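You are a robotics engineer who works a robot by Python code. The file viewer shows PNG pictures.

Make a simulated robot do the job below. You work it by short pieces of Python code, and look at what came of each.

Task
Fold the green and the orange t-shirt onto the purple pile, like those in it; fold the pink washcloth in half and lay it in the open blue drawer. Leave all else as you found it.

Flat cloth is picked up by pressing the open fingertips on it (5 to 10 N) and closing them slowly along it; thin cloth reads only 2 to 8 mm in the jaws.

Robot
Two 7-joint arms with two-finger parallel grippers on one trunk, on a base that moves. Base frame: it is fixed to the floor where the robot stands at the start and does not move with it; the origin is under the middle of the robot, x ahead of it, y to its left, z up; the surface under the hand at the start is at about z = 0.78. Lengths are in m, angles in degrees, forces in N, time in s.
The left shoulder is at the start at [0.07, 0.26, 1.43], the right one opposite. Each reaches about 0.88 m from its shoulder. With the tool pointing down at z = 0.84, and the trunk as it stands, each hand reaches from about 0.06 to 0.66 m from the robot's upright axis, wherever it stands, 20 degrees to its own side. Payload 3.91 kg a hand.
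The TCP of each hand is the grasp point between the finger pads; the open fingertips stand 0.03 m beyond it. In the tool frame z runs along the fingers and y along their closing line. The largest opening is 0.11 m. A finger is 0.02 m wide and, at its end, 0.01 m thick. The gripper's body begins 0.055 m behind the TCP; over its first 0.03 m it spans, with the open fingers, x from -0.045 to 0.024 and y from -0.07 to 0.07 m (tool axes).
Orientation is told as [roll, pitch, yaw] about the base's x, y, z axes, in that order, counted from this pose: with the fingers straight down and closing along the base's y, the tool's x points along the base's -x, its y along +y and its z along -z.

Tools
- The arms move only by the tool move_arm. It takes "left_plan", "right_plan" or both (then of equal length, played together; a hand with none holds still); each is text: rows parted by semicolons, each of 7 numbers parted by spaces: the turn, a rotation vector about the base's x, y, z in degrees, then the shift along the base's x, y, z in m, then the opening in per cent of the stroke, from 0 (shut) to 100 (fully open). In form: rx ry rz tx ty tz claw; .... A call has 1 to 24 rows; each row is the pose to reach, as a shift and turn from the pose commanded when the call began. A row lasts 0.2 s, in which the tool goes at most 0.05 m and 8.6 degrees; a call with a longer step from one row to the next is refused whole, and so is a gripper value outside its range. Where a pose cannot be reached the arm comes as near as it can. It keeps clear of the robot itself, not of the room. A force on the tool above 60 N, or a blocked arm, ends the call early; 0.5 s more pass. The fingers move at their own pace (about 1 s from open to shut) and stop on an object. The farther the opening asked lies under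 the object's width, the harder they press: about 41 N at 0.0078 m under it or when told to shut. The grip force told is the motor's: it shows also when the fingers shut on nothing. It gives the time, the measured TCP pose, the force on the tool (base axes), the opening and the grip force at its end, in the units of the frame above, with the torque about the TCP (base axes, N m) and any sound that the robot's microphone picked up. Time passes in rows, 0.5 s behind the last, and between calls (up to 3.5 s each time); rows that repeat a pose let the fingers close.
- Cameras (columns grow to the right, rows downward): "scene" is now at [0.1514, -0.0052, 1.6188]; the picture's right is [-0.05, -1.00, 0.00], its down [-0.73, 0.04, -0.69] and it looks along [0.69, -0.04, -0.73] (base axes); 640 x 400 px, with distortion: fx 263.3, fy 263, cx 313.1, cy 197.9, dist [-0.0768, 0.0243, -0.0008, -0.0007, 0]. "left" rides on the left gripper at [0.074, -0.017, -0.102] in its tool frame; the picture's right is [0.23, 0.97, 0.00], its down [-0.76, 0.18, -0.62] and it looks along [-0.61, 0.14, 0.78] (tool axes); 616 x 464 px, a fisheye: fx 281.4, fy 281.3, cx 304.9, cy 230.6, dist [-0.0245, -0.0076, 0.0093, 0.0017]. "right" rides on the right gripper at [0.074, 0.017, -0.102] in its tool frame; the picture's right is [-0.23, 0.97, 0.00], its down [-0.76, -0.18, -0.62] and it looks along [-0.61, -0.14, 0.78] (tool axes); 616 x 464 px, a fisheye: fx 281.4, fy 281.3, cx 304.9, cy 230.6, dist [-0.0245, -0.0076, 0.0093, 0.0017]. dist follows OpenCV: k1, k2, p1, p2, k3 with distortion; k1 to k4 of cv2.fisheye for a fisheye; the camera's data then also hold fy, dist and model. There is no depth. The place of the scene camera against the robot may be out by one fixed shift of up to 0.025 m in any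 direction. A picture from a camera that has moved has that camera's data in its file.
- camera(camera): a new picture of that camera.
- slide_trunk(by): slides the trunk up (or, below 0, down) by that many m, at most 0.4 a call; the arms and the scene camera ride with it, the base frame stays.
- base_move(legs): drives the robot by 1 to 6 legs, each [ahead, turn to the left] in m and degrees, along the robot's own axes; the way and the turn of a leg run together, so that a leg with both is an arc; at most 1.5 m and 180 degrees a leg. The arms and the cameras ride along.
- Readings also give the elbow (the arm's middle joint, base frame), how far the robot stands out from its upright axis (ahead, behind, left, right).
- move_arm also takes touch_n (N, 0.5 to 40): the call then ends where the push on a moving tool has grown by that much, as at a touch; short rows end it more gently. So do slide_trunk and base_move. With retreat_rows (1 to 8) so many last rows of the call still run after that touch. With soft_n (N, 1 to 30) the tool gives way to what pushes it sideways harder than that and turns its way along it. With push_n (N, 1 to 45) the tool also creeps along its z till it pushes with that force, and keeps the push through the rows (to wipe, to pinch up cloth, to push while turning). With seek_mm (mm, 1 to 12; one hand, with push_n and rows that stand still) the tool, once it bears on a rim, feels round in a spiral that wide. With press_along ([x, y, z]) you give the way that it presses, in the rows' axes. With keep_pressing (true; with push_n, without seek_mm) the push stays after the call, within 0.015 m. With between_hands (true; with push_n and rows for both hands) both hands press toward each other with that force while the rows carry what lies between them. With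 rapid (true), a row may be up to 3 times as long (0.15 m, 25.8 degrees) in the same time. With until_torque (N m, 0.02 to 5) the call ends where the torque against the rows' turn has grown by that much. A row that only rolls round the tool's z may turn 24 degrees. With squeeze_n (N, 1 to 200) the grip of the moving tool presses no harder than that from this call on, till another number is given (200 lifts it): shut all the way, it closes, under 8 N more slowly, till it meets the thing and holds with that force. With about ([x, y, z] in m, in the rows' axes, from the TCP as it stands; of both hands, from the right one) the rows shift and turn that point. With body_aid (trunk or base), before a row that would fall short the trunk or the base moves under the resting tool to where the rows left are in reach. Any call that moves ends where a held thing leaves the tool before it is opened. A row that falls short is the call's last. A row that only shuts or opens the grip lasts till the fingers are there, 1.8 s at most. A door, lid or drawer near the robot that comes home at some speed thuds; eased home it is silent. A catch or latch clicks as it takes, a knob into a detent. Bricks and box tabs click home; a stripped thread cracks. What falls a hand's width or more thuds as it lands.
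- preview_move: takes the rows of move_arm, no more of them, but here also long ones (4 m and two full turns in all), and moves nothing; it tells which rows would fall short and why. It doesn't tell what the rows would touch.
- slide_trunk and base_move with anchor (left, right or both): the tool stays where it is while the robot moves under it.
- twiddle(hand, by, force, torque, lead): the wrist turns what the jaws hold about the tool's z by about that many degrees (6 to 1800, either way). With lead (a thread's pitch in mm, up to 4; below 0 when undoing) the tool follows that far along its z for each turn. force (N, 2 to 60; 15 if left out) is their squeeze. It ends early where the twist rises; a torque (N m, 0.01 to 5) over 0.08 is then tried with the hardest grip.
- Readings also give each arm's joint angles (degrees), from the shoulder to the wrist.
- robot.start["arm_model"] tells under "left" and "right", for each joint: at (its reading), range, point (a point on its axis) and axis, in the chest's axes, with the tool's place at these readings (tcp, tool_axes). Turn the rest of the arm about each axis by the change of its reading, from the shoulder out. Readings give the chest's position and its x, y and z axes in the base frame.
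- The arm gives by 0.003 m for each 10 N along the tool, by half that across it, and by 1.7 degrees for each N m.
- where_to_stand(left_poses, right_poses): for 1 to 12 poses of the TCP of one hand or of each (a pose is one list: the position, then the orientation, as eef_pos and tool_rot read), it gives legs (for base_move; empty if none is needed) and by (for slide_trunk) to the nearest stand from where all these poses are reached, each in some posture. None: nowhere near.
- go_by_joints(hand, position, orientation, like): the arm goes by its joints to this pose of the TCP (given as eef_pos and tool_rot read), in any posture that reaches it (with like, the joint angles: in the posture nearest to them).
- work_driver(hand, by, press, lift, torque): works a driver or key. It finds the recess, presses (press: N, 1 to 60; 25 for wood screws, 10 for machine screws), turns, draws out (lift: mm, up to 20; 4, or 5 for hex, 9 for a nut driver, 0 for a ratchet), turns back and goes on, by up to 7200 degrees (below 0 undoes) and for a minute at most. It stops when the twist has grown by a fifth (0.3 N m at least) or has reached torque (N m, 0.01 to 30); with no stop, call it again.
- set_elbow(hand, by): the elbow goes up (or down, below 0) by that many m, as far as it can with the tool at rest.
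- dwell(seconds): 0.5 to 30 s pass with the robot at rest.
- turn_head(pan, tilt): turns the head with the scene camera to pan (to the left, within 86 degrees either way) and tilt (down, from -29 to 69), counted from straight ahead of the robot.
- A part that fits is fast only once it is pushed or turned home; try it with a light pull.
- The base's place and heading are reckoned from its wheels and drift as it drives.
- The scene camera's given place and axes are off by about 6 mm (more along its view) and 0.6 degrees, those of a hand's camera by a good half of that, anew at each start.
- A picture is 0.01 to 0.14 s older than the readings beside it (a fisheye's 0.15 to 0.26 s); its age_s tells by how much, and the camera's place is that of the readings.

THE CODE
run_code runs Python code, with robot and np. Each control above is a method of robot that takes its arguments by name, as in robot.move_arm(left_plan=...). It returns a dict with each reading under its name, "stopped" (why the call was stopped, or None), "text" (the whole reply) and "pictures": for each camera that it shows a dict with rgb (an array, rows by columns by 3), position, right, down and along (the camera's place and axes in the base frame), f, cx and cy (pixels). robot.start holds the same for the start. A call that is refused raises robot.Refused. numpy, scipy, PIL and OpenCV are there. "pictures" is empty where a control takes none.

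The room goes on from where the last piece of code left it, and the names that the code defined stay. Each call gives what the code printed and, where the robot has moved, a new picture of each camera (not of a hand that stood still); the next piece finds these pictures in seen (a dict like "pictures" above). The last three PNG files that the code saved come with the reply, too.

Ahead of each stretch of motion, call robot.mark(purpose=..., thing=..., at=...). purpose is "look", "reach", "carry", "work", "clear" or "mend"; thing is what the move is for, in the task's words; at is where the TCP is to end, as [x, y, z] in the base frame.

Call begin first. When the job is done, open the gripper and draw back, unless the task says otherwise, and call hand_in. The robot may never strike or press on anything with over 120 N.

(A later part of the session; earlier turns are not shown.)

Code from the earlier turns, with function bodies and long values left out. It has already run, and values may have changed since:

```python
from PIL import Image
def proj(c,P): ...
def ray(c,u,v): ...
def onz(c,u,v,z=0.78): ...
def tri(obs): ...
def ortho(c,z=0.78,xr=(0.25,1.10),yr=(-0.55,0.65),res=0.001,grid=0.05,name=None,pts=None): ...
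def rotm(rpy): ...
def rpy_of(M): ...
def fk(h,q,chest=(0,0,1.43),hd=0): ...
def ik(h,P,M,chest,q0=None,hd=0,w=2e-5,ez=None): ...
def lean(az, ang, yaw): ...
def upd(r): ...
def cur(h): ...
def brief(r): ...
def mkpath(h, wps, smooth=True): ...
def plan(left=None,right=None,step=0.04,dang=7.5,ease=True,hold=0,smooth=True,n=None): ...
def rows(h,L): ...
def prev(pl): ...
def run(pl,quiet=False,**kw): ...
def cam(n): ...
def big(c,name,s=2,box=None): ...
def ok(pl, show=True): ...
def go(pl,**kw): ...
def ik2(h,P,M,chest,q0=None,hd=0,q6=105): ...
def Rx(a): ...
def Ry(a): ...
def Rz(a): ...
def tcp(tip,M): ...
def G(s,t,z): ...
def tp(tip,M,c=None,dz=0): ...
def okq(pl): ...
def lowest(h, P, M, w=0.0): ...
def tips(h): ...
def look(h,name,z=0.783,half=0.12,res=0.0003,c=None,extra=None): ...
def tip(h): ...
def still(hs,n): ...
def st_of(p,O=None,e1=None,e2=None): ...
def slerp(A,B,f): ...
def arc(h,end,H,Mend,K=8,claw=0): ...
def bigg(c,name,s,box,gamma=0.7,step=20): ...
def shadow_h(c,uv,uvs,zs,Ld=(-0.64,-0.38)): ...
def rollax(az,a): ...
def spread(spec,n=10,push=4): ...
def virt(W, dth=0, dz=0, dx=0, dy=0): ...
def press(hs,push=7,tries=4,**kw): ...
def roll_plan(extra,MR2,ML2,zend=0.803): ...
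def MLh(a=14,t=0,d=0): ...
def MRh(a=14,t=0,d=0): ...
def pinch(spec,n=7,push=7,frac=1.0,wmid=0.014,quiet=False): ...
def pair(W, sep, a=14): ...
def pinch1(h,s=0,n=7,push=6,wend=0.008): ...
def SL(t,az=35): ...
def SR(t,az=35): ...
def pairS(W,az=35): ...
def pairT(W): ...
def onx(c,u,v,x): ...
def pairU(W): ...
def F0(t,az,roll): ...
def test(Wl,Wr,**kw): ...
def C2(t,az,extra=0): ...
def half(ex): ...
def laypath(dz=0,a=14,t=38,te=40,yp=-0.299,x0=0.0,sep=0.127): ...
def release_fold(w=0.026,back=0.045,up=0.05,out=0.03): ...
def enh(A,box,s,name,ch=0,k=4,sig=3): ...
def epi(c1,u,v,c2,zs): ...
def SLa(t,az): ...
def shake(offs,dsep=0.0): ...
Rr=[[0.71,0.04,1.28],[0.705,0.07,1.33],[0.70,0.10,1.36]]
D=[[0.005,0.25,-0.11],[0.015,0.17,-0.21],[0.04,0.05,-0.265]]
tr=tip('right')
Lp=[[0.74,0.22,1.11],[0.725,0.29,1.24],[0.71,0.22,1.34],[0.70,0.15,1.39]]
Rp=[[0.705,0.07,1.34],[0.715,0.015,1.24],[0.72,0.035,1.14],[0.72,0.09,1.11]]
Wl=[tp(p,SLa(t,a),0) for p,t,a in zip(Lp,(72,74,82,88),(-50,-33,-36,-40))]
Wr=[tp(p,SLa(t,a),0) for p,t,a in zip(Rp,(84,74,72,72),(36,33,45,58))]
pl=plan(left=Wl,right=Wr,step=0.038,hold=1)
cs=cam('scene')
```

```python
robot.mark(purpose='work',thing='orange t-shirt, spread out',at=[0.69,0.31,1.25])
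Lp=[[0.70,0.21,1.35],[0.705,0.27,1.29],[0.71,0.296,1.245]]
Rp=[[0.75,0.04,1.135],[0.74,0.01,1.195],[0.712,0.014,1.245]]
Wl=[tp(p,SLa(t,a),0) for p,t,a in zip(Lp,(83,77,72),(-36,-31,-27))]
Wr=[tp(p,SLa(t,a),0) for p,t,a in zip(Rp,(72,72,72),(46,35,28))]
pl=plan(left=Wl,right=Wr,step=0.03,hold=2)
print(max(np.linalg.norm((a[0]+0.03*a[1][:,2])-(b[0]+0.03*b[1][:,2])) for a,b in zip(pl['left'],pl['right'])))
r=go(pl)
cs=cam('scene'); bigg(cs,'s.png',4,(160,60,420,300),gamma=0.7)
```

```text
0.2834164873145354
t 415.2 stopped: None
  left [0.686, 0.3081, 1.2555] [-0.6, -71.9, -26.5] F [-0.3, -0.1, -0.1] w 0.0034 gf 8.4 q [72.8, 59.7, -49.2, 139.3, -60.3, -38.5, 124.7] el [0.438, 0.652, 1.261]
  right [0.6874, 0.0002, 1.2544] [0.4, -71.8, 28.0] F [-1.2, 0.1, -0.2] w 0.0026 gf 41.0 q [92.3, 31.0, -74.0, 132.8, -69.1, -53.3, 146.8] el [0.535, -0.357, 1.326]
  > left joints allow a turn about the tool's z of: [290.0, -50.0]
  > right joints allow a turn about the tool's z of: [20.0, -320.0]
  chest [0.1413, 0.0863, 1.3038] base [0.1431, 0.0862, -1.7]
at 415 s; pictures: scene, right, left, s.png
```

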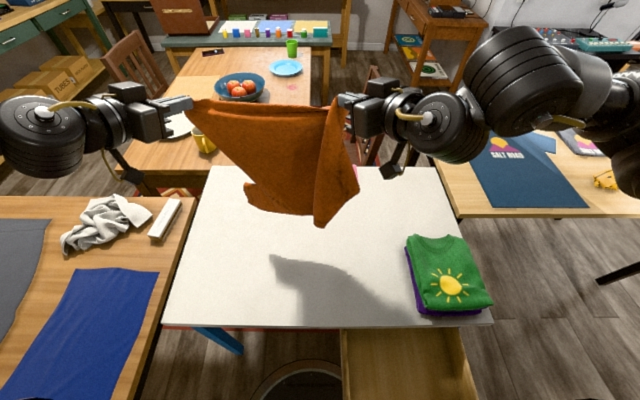

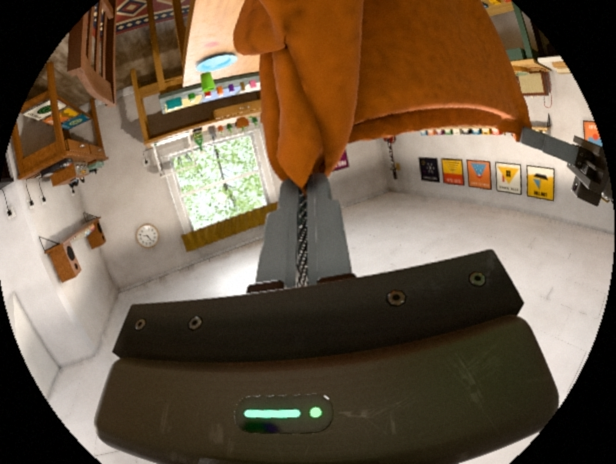

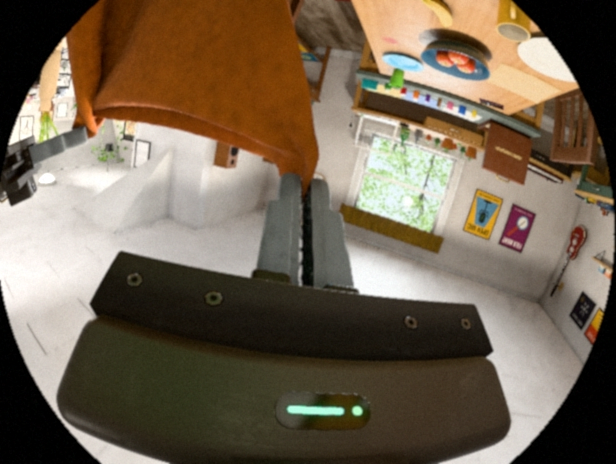

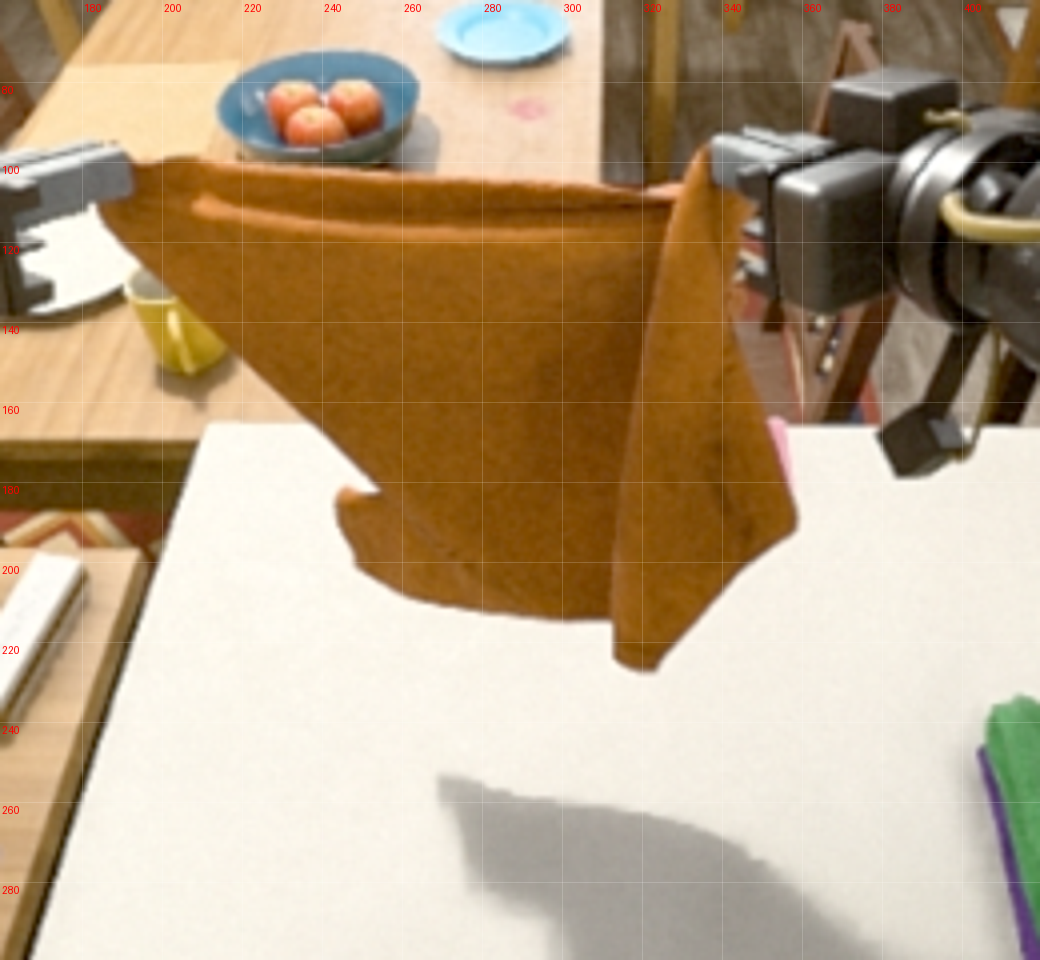

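```python
cr=cam('right'); cl=cam('left')
def up(c,box,s,name,g=0.55):
    a=c['rgb'][box[1]:box[3],box[0]:box[2]][::-1,::-1]/255.
    Image.fromarray((255*a**g).astype(np.uint8)).resize((int(a.shape[1]*s),int(a.shape[0]*s)),Image.BICUBIC).save(name)
up(cr,(210,0,430,220),4.5,'r.png'); up(cl,(20,0,160,170),6,'l.png'); bigg(cs,'s.png',10,(300,85,370,150),gamma=0.6,step=10)
```

```text
at 418 s; pictures: r.png, l.png, s.png
```

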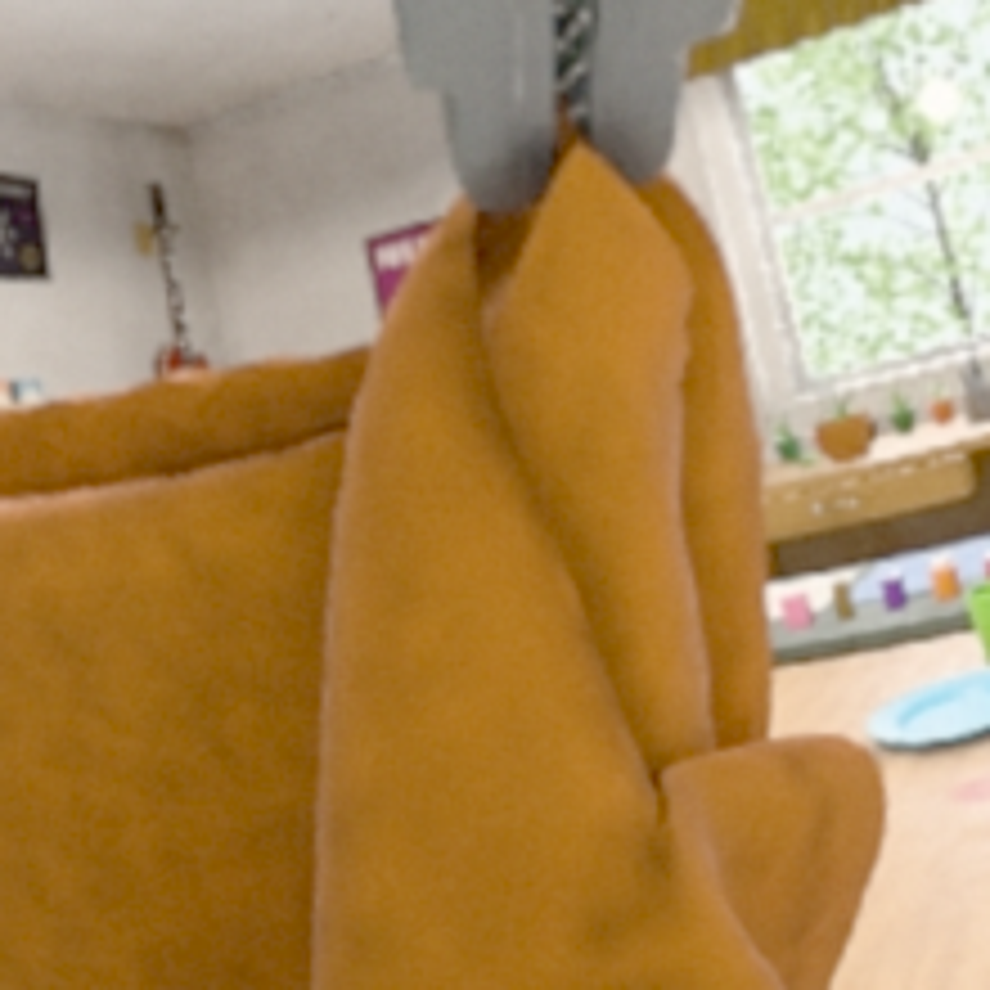

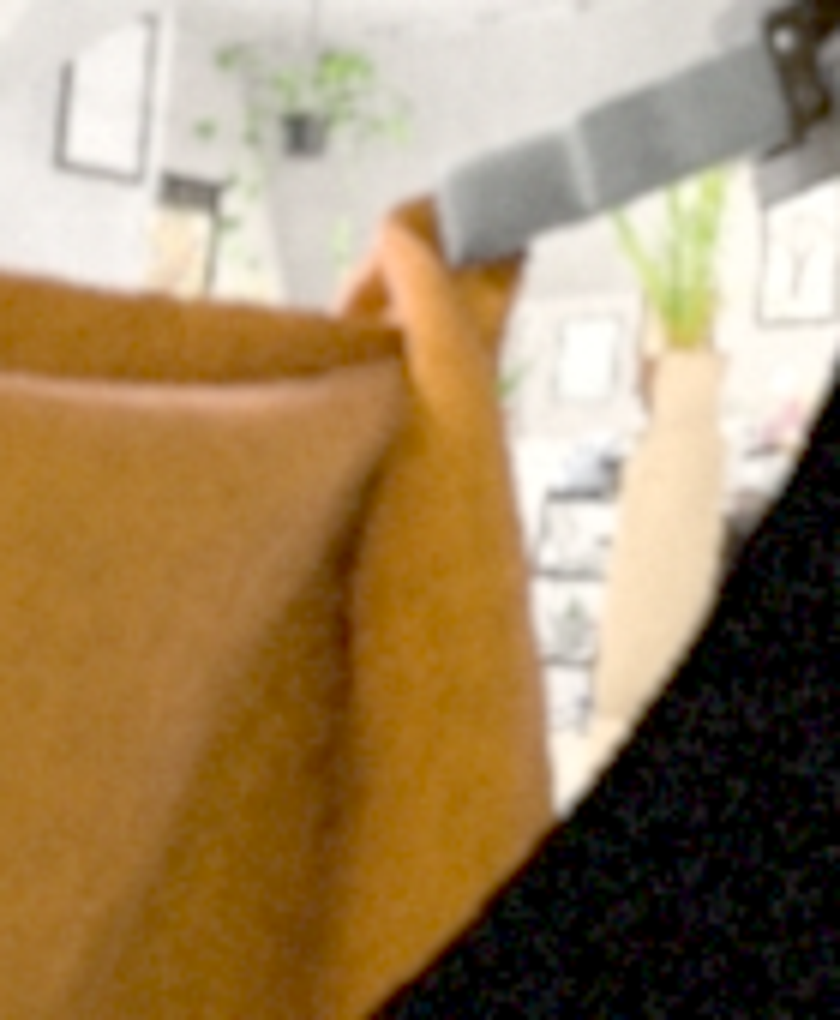

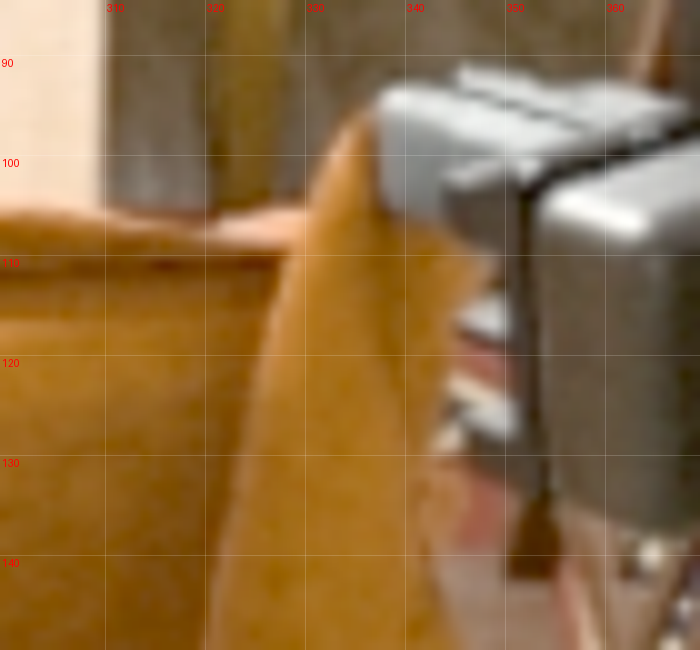

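```python
robot.mark(purpose='mend',thing='orange t-shirt, uncurl the right corner',at=[0.71,-0.03,1.25])
tr=tip('right')
pl=plan(right=[tp(tr+[0.005,-0.008,0.0],SLa(78,60),0),tp(tr+[0.005,-0.018,0.0],SLa(84,88),0)],step=0.03,hold=2)
r=go(pl)
cs=cam('scene'); bigg(cs,'s.png',4,(160,60,420,300),gamma=0.7); cr=cam('right'); cl=cam('left'); up(cr,(210,0,430,220),3,'r.png'); up(cl,(20,0,160,170),5,'l.png')
```

```text
t 420.1 stopped: None
  left [0.6857, 0.3079, 1.2556] [-0.7, -72.0, -26.4] F [-0.5, -0.9, -0.6] w 0.0036 gf 8.5 q [72.8, 59.7, -49.2, 139.3, -60.3, -38.5, 124.7] el [0.438, 0.652, 1.261]
  right [0.7159, -0.0338, 1.248] [-0.8, -84.0, 88.5] F [-0.8, -0.1, -0.2] w 0.0026 gf 40.9 q [71.0, 41.4, -58.4, 94.1, -36.8, 35.7, 69.4] el [0.485, -0.416, 1.221]
  > right joints allow a turn about the tool's z of: [110.0, -280.0]
  chest [0.1411, 0.0864, 1.3038] base [0.1431, 0.0862, -1.7]
at 421 s; pictures: scene, right, s.png, r.png, l.png
```

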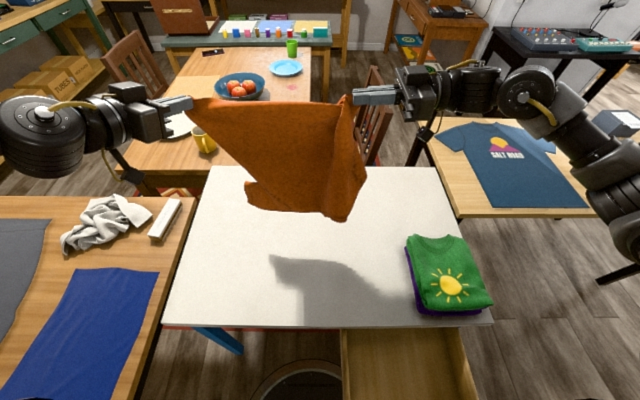

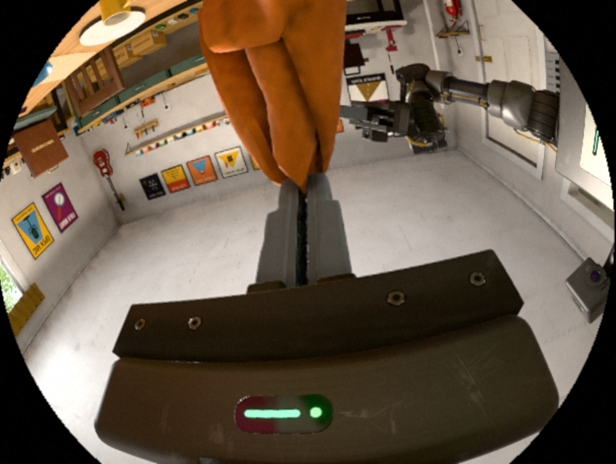

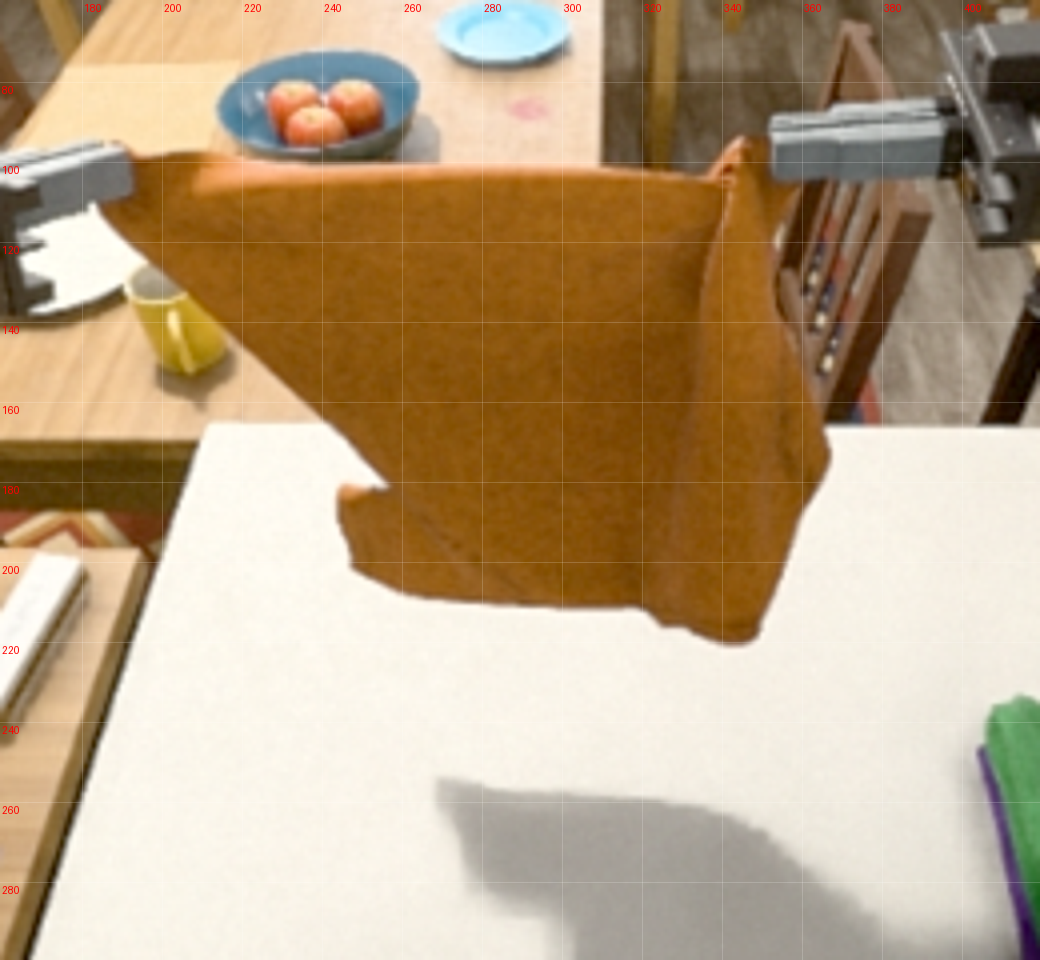

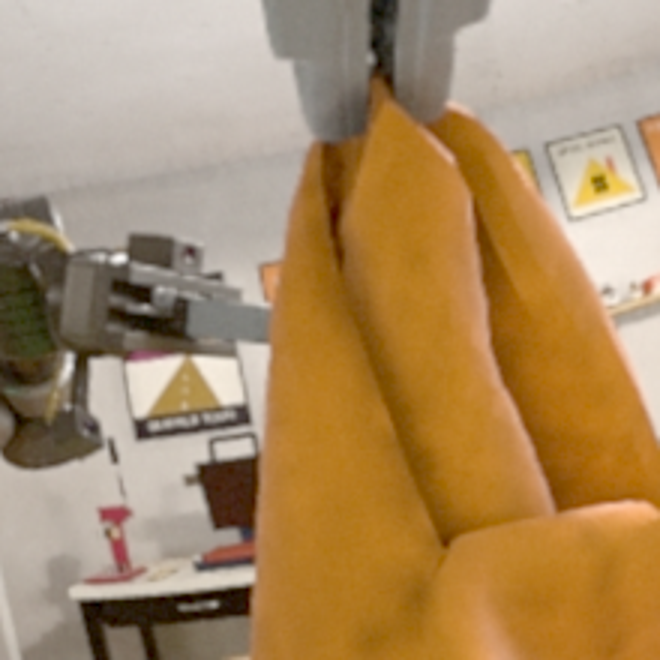

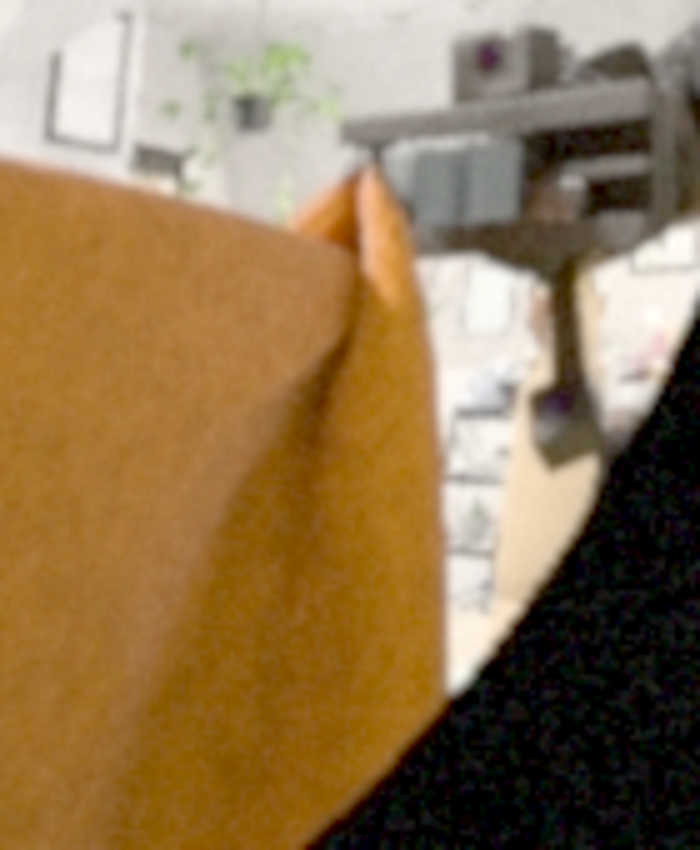

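```python
for n,uv in dict(Lpinch=(192,103),Rpinch=(351,98),armpit=(256,181),cufflow=(245,182),cufftip=(248,201),seam=(288,209),collar=(321,210),bottom=(347,220),right=(367,173)).items():
    print(n,onx(cs,*uv,0.70).round(3))
enh(cs['rgb'].astype(float),(180,85,380,235),5,'e.png',ch=0,k=7,sig=3)
enh(cl['rgb'].astype(float),(20,0,340,200),3.5,'e2.png',ch=0,k=7,sig=4)
```

```text
Lpinch [0.7   0.279 1.231]
Rpinch [0.7   0.001 1.233]
armpit [0.7   0.202 1.023]
cufflow [0.7   0.228 1.02 ]
cufftip [0.7   0.235 0.946]
seam [0.7   0.135 0.907]
collar [0.7   0.046 0.898]
bottom [ 0.7   -0.031  0.844]
right [ 0.7   -0.057  1.04 ]
at 421 s; pictures: e.png, e2.png
```

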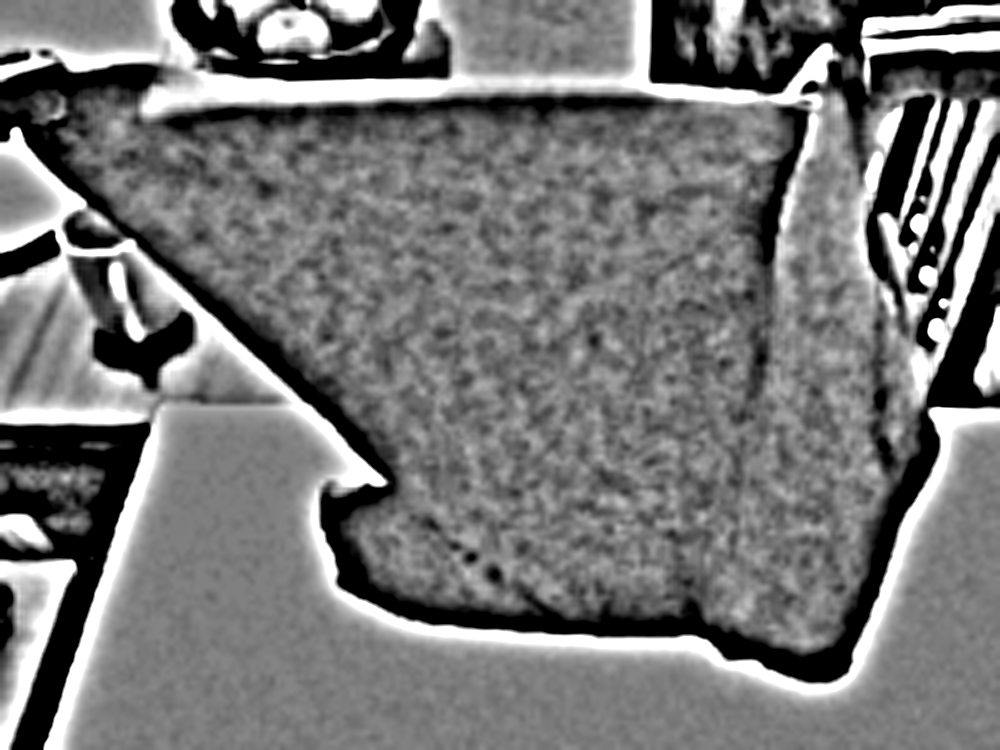

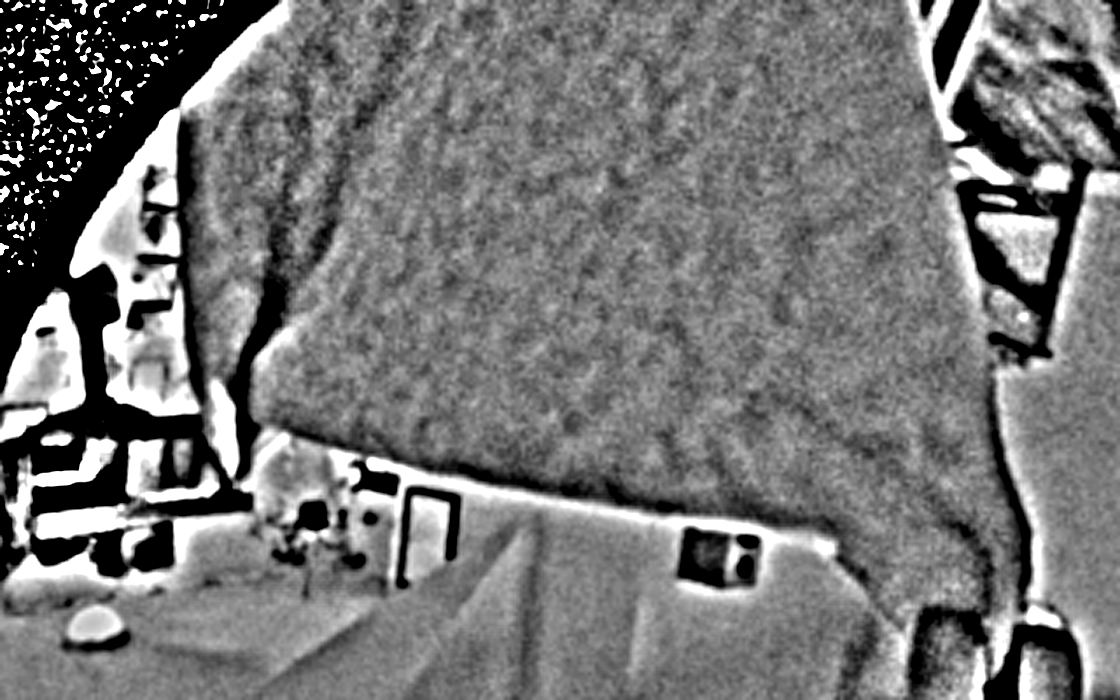

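```python
robot.mark(purpose='mend',thing='orange t-shirt, find the hem corner',at=[0.45,0.33,0.82])
Lp=np.array([[0.80,0.312,1.25],[0.865,0.32,1.215],[0.83,0.32,1.165],[0.71,0.32,1.05],[0.58,0.32,0.925],[0.495,0.32,0.84],[0.465,0.32,0.797]])
ph=np.radians([90,90,80,70,50,20,2]); k=np.array([0.5,1,1,1,1,1,1])*0.085
Rp=Lp+np.c_[k*np.cos(ph),-np.sqrt(0.293**2-k**2),-k*np.sin(ph)]
Wl=[tp(p,SLa(t,-30),0) for p,t in zip(Lp,(72,70,68,60,52,46,42))]
Wr=[tp(p,SLa(t,a),0) for p,t,a in zip(Rp,(76,70,66,58,48,42,38),(68,55,50,45,42,40,40))]
pl=plan(left=Wl,right=Wr,step=0.034)
r=go(pl)
cs=cam('scene'); ortho(cs,z=0.787,xr=(0.38,0.98),yr=(-0.15,0.45),res=0.0007,name='s.png')
```

```text
t 425.8 stopped: None
  left [0.4467, 0.3305, 0.8189] [0.0, -42.0, -30.0] F [-0.3, -1.0, 0.1] w 0.0034 gf 8.3 q [-7.5, 57.8, -62.6, 127.3, 20.8, -40.4, 33.3] el [0.215, 0.65, 1.079]
  right [0.5368, 0.0277, 0.8203] [-0.2, -38.3, 40.2] F [1.3, 0.5, 6.4] w 0.0023 gf 40.3 q [35.0, 30.5, -85.8, 113.3, -14.4, -57.7, 66.3] el [0.394, -0.348, 1.025]
  > left joints allow a turn about the tool's z of: [200.0, -140.0]
  > right joints allow a turn about the tool's z of: [170.0, -280.0]
  chest [0.1409, 0.0867, 1.3033] base [0.1432, 0.0862, -1.7]
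at 426 s; pictures: scene, right, left, s.png
```

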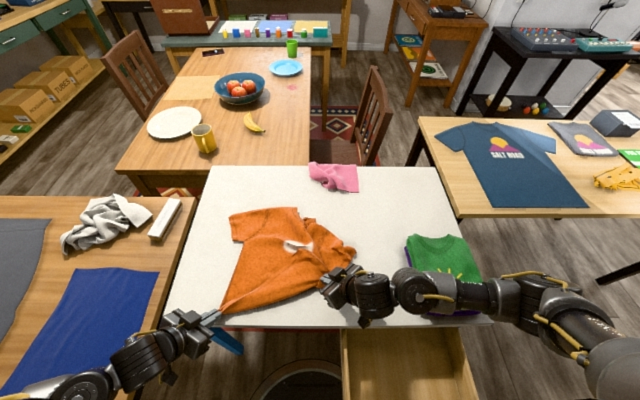

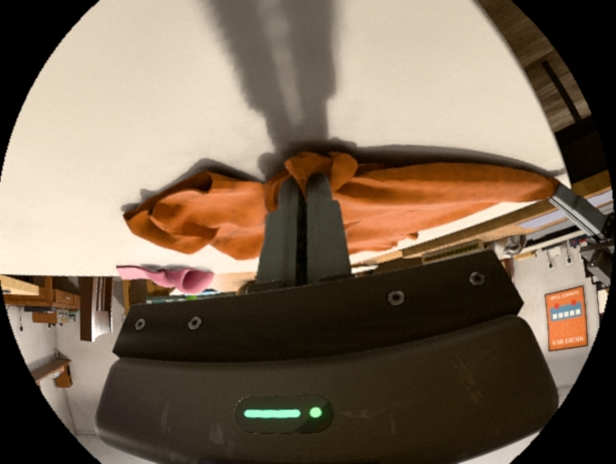

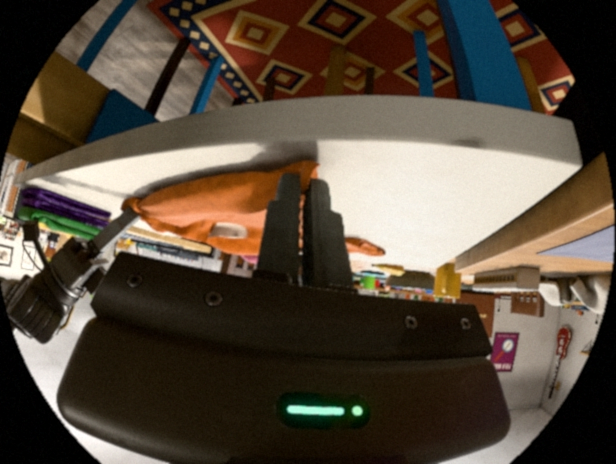

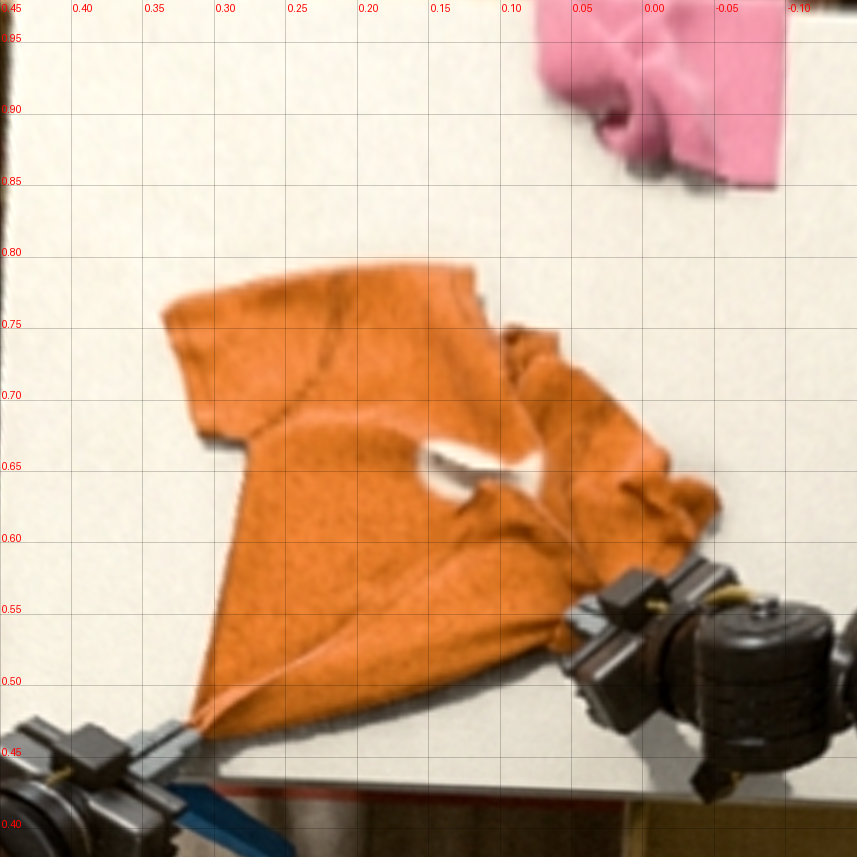

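```python
tr=tip('right'); MR=cur('right')[1]
robot.mark(purpose='mend',thing='orange t-shirt, hem corner',at=[0.59,0.06,0.92])
r=go({'right':[tp(tr+[0,0,0.003],MR,10),tp(tr+[0,0,0.006],MR,22),tp(tr+[0,0,0.010],MR,26)]},quiet=True)
r=go(plan(right=[tp(tr+[-0.01,-0.008,0.04],MR,28),tp([0.62,0.07,0.895],SLa(25,35),36)],step=0.03))
cs=cam('scene'); cr=cam('right'); ortho(cr,z=0.795,xr=(0.50,0.78),yr=(-0.06,0.26),res=0.0003,grid=0.02,name='r.png'); up(cr,(160,0,500,230),3.5,'r2.png',g=1.0)
ortho(cs,z=0.79,xr=(0.42,0.82),yr=(-0.08,0.36),res=0.0005,name='s.png')
```

```text
t 428.5 stopped: None
  left [0.447, 0.3302, 0.8195] [0.0, -41.9, -30.1] F [0.0, -0.3, 0.2] w 0.0034 gf 9.4 q [-7.4, 57.8, -62.6, 127.3, 20.7, -40.5, 33.4] el [0.215, 0.65, 1.079]
  right [0.6099, 0.0631, 0.9232] [0.0, -25.0, 35.0] F [-0.6, -0.3, -0.6] w 0.0395 gf 0.0 q [72.6, 11.9, -95.2, 107.2, -70.2, -39.4, 140.3] el [0.559, -0.236, 1.188]
  > right joints allow a turn about the tool's z of: [30.0, -330.0]
  chest [0.1408, 0.0864, 1.3039] base [0.1431, 0.0862, -1.7]
at 429 s; pictures: scene, right, r.png, r2.png, s.png
```

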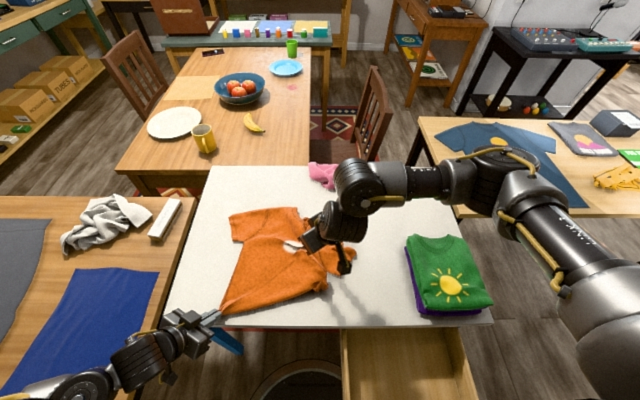

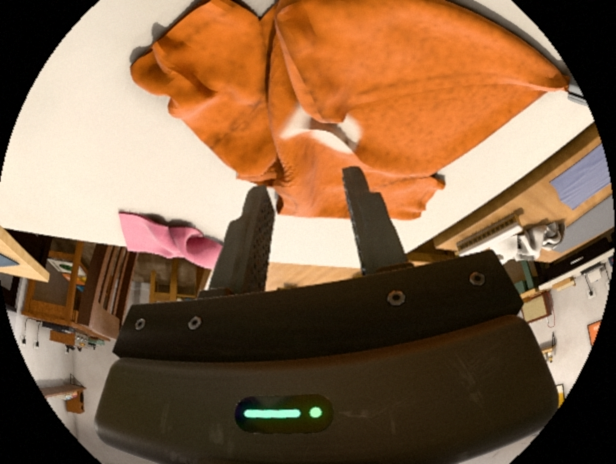

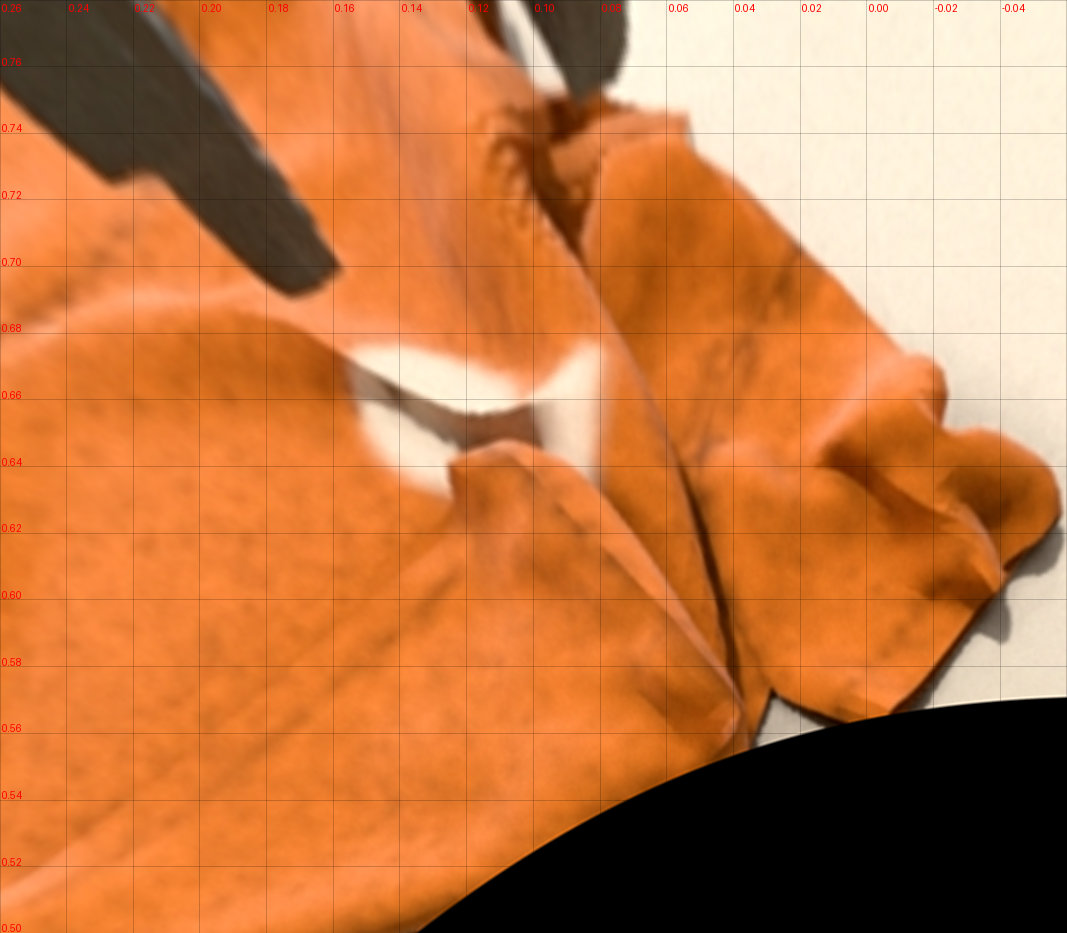

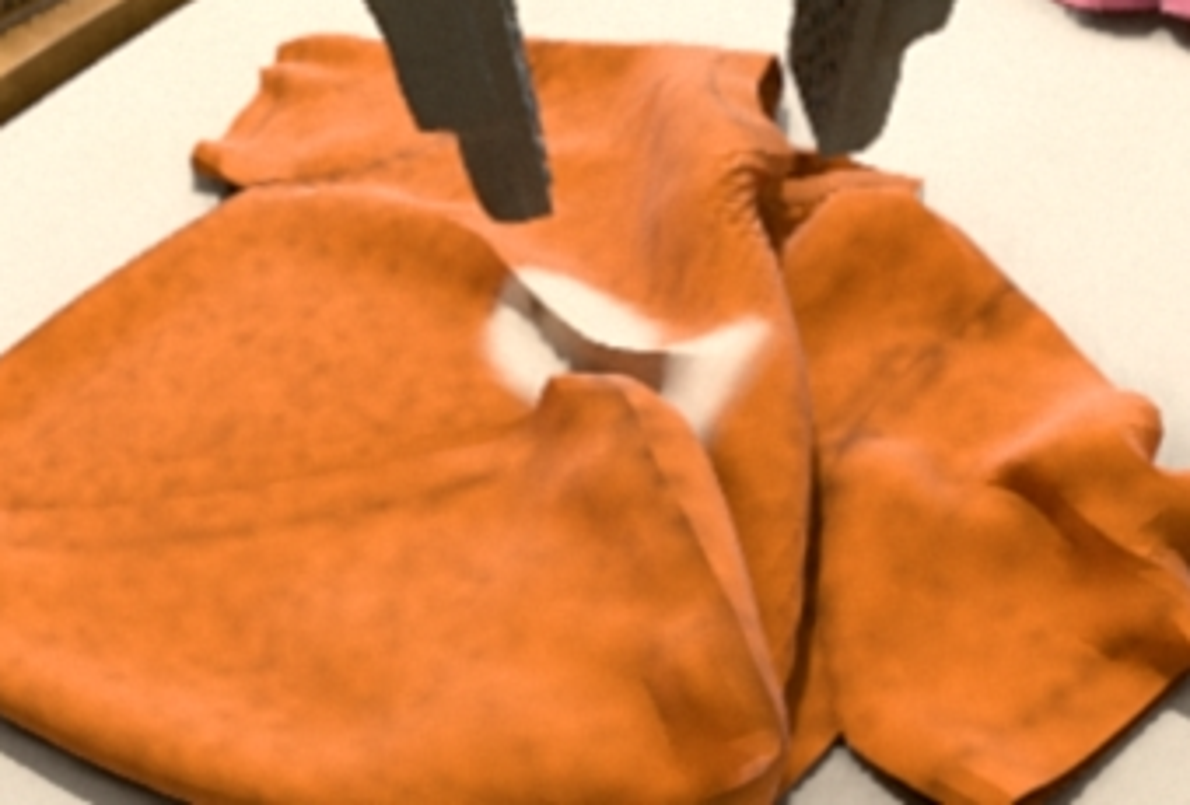

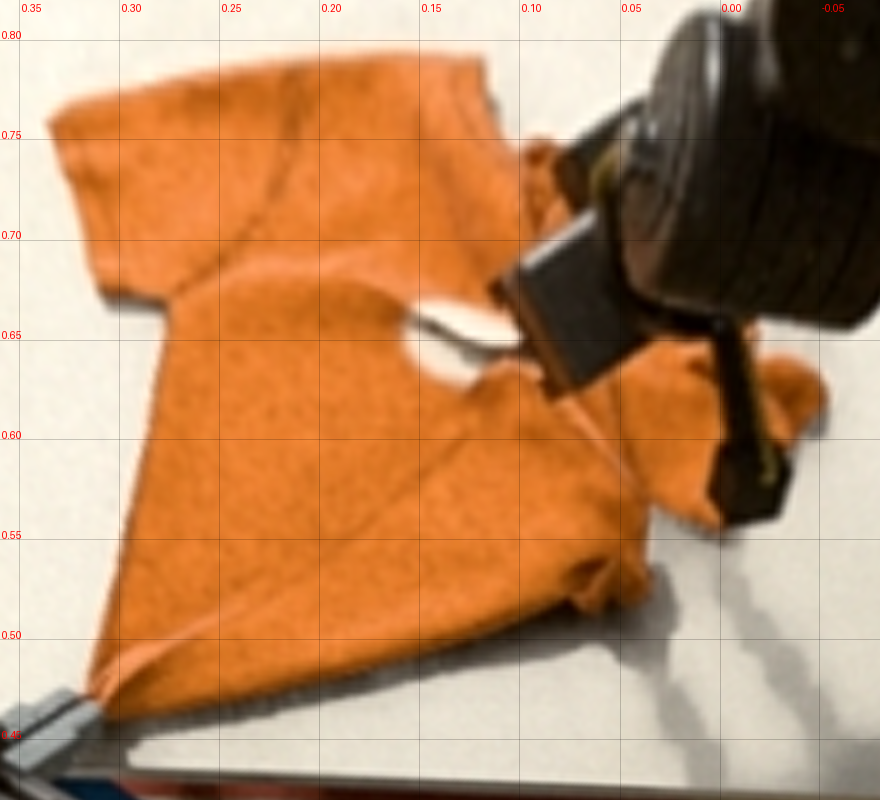

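```python
MRa=rollax(38,-5)@SLa(25,38)
r=go(plan(right=[tp([0.633,0.093,0.83],MRa,31),tp([0.635,0.095,0.798],MRa,31)],step=0.025),quiet=True)
r=press(['right'],push=2.5); brief(r)
cr=look('right','r.png',z=0.793,half=0.07,res=0.0002); up(cr,(200,60,420,260),4,'r2.png',g=0.9)
```

```text
press 2 [(array([0.635, 0.095, 0.79 ]), [-0.2, -0.5, 2.1])]
t 432.7 stopped: None
  left [0.4473, 0.3306, 0.8192] [0.0, -42.0, -30.1] F [-0.3, -0.5, 0.1] w 0.0034 gf 8.7 q [-7.4, 57.8, -62.6, 127.2, 20.6, -40.4, 33.4] el [0.215, 0.65, 1.079]
  right [0.6235, 0.0894, 0.8174] [-5.5, -25.0, 40.2] F [-0.2, -0.5, 2.1] w 0.0333 gf 0.0 q [62.8, 6.9, -102.0, 88.8, -51.6, -45.0, 116.7] el [0.536, -0.203, 1.125]
  > right joints allow a turn about the tool's z of: [190.0, -320.0]
  chest [0.141, 0.0867, 1.3039] base [0.1431, 0.0862, -1.7]
at 433 s; pictures: scene, right, r.png, r2.png
```

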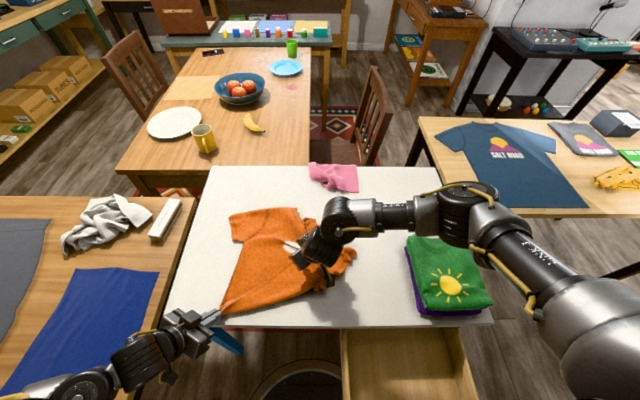

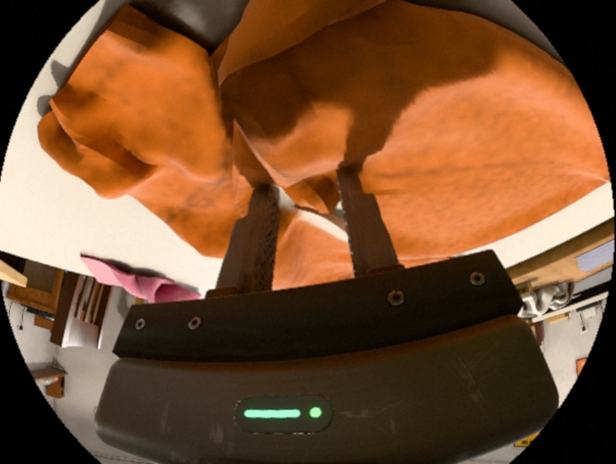

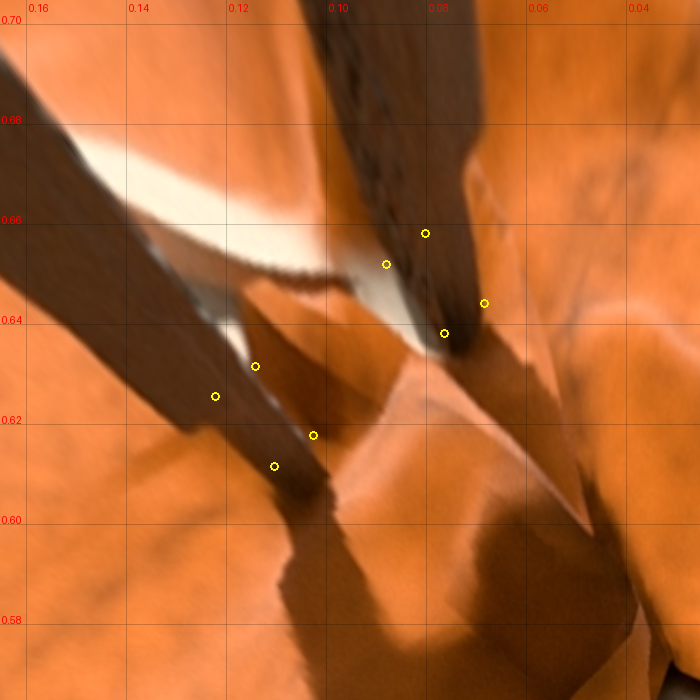

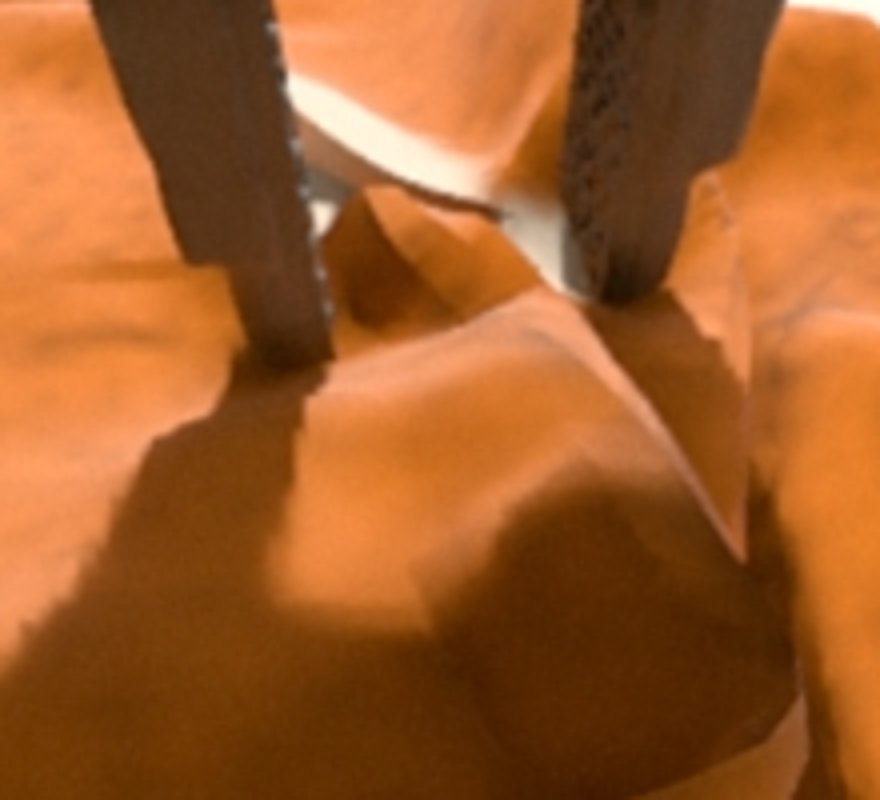

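```python
from PIL import Image
Cs={}
for c in ('scene','left','right'):
    Cs[c]=robot.camera(camera=c)['pictures'][c]
    im=Image.fromarray(Cs[c]['rgb']); s=2
    im.resize((im.width*s,im.height*s),Image.LANCZOS).save(f'{c}_now.png')
```

```text
at 433 s; pictures: scene_now.png, left_now.png, right_now.png
```

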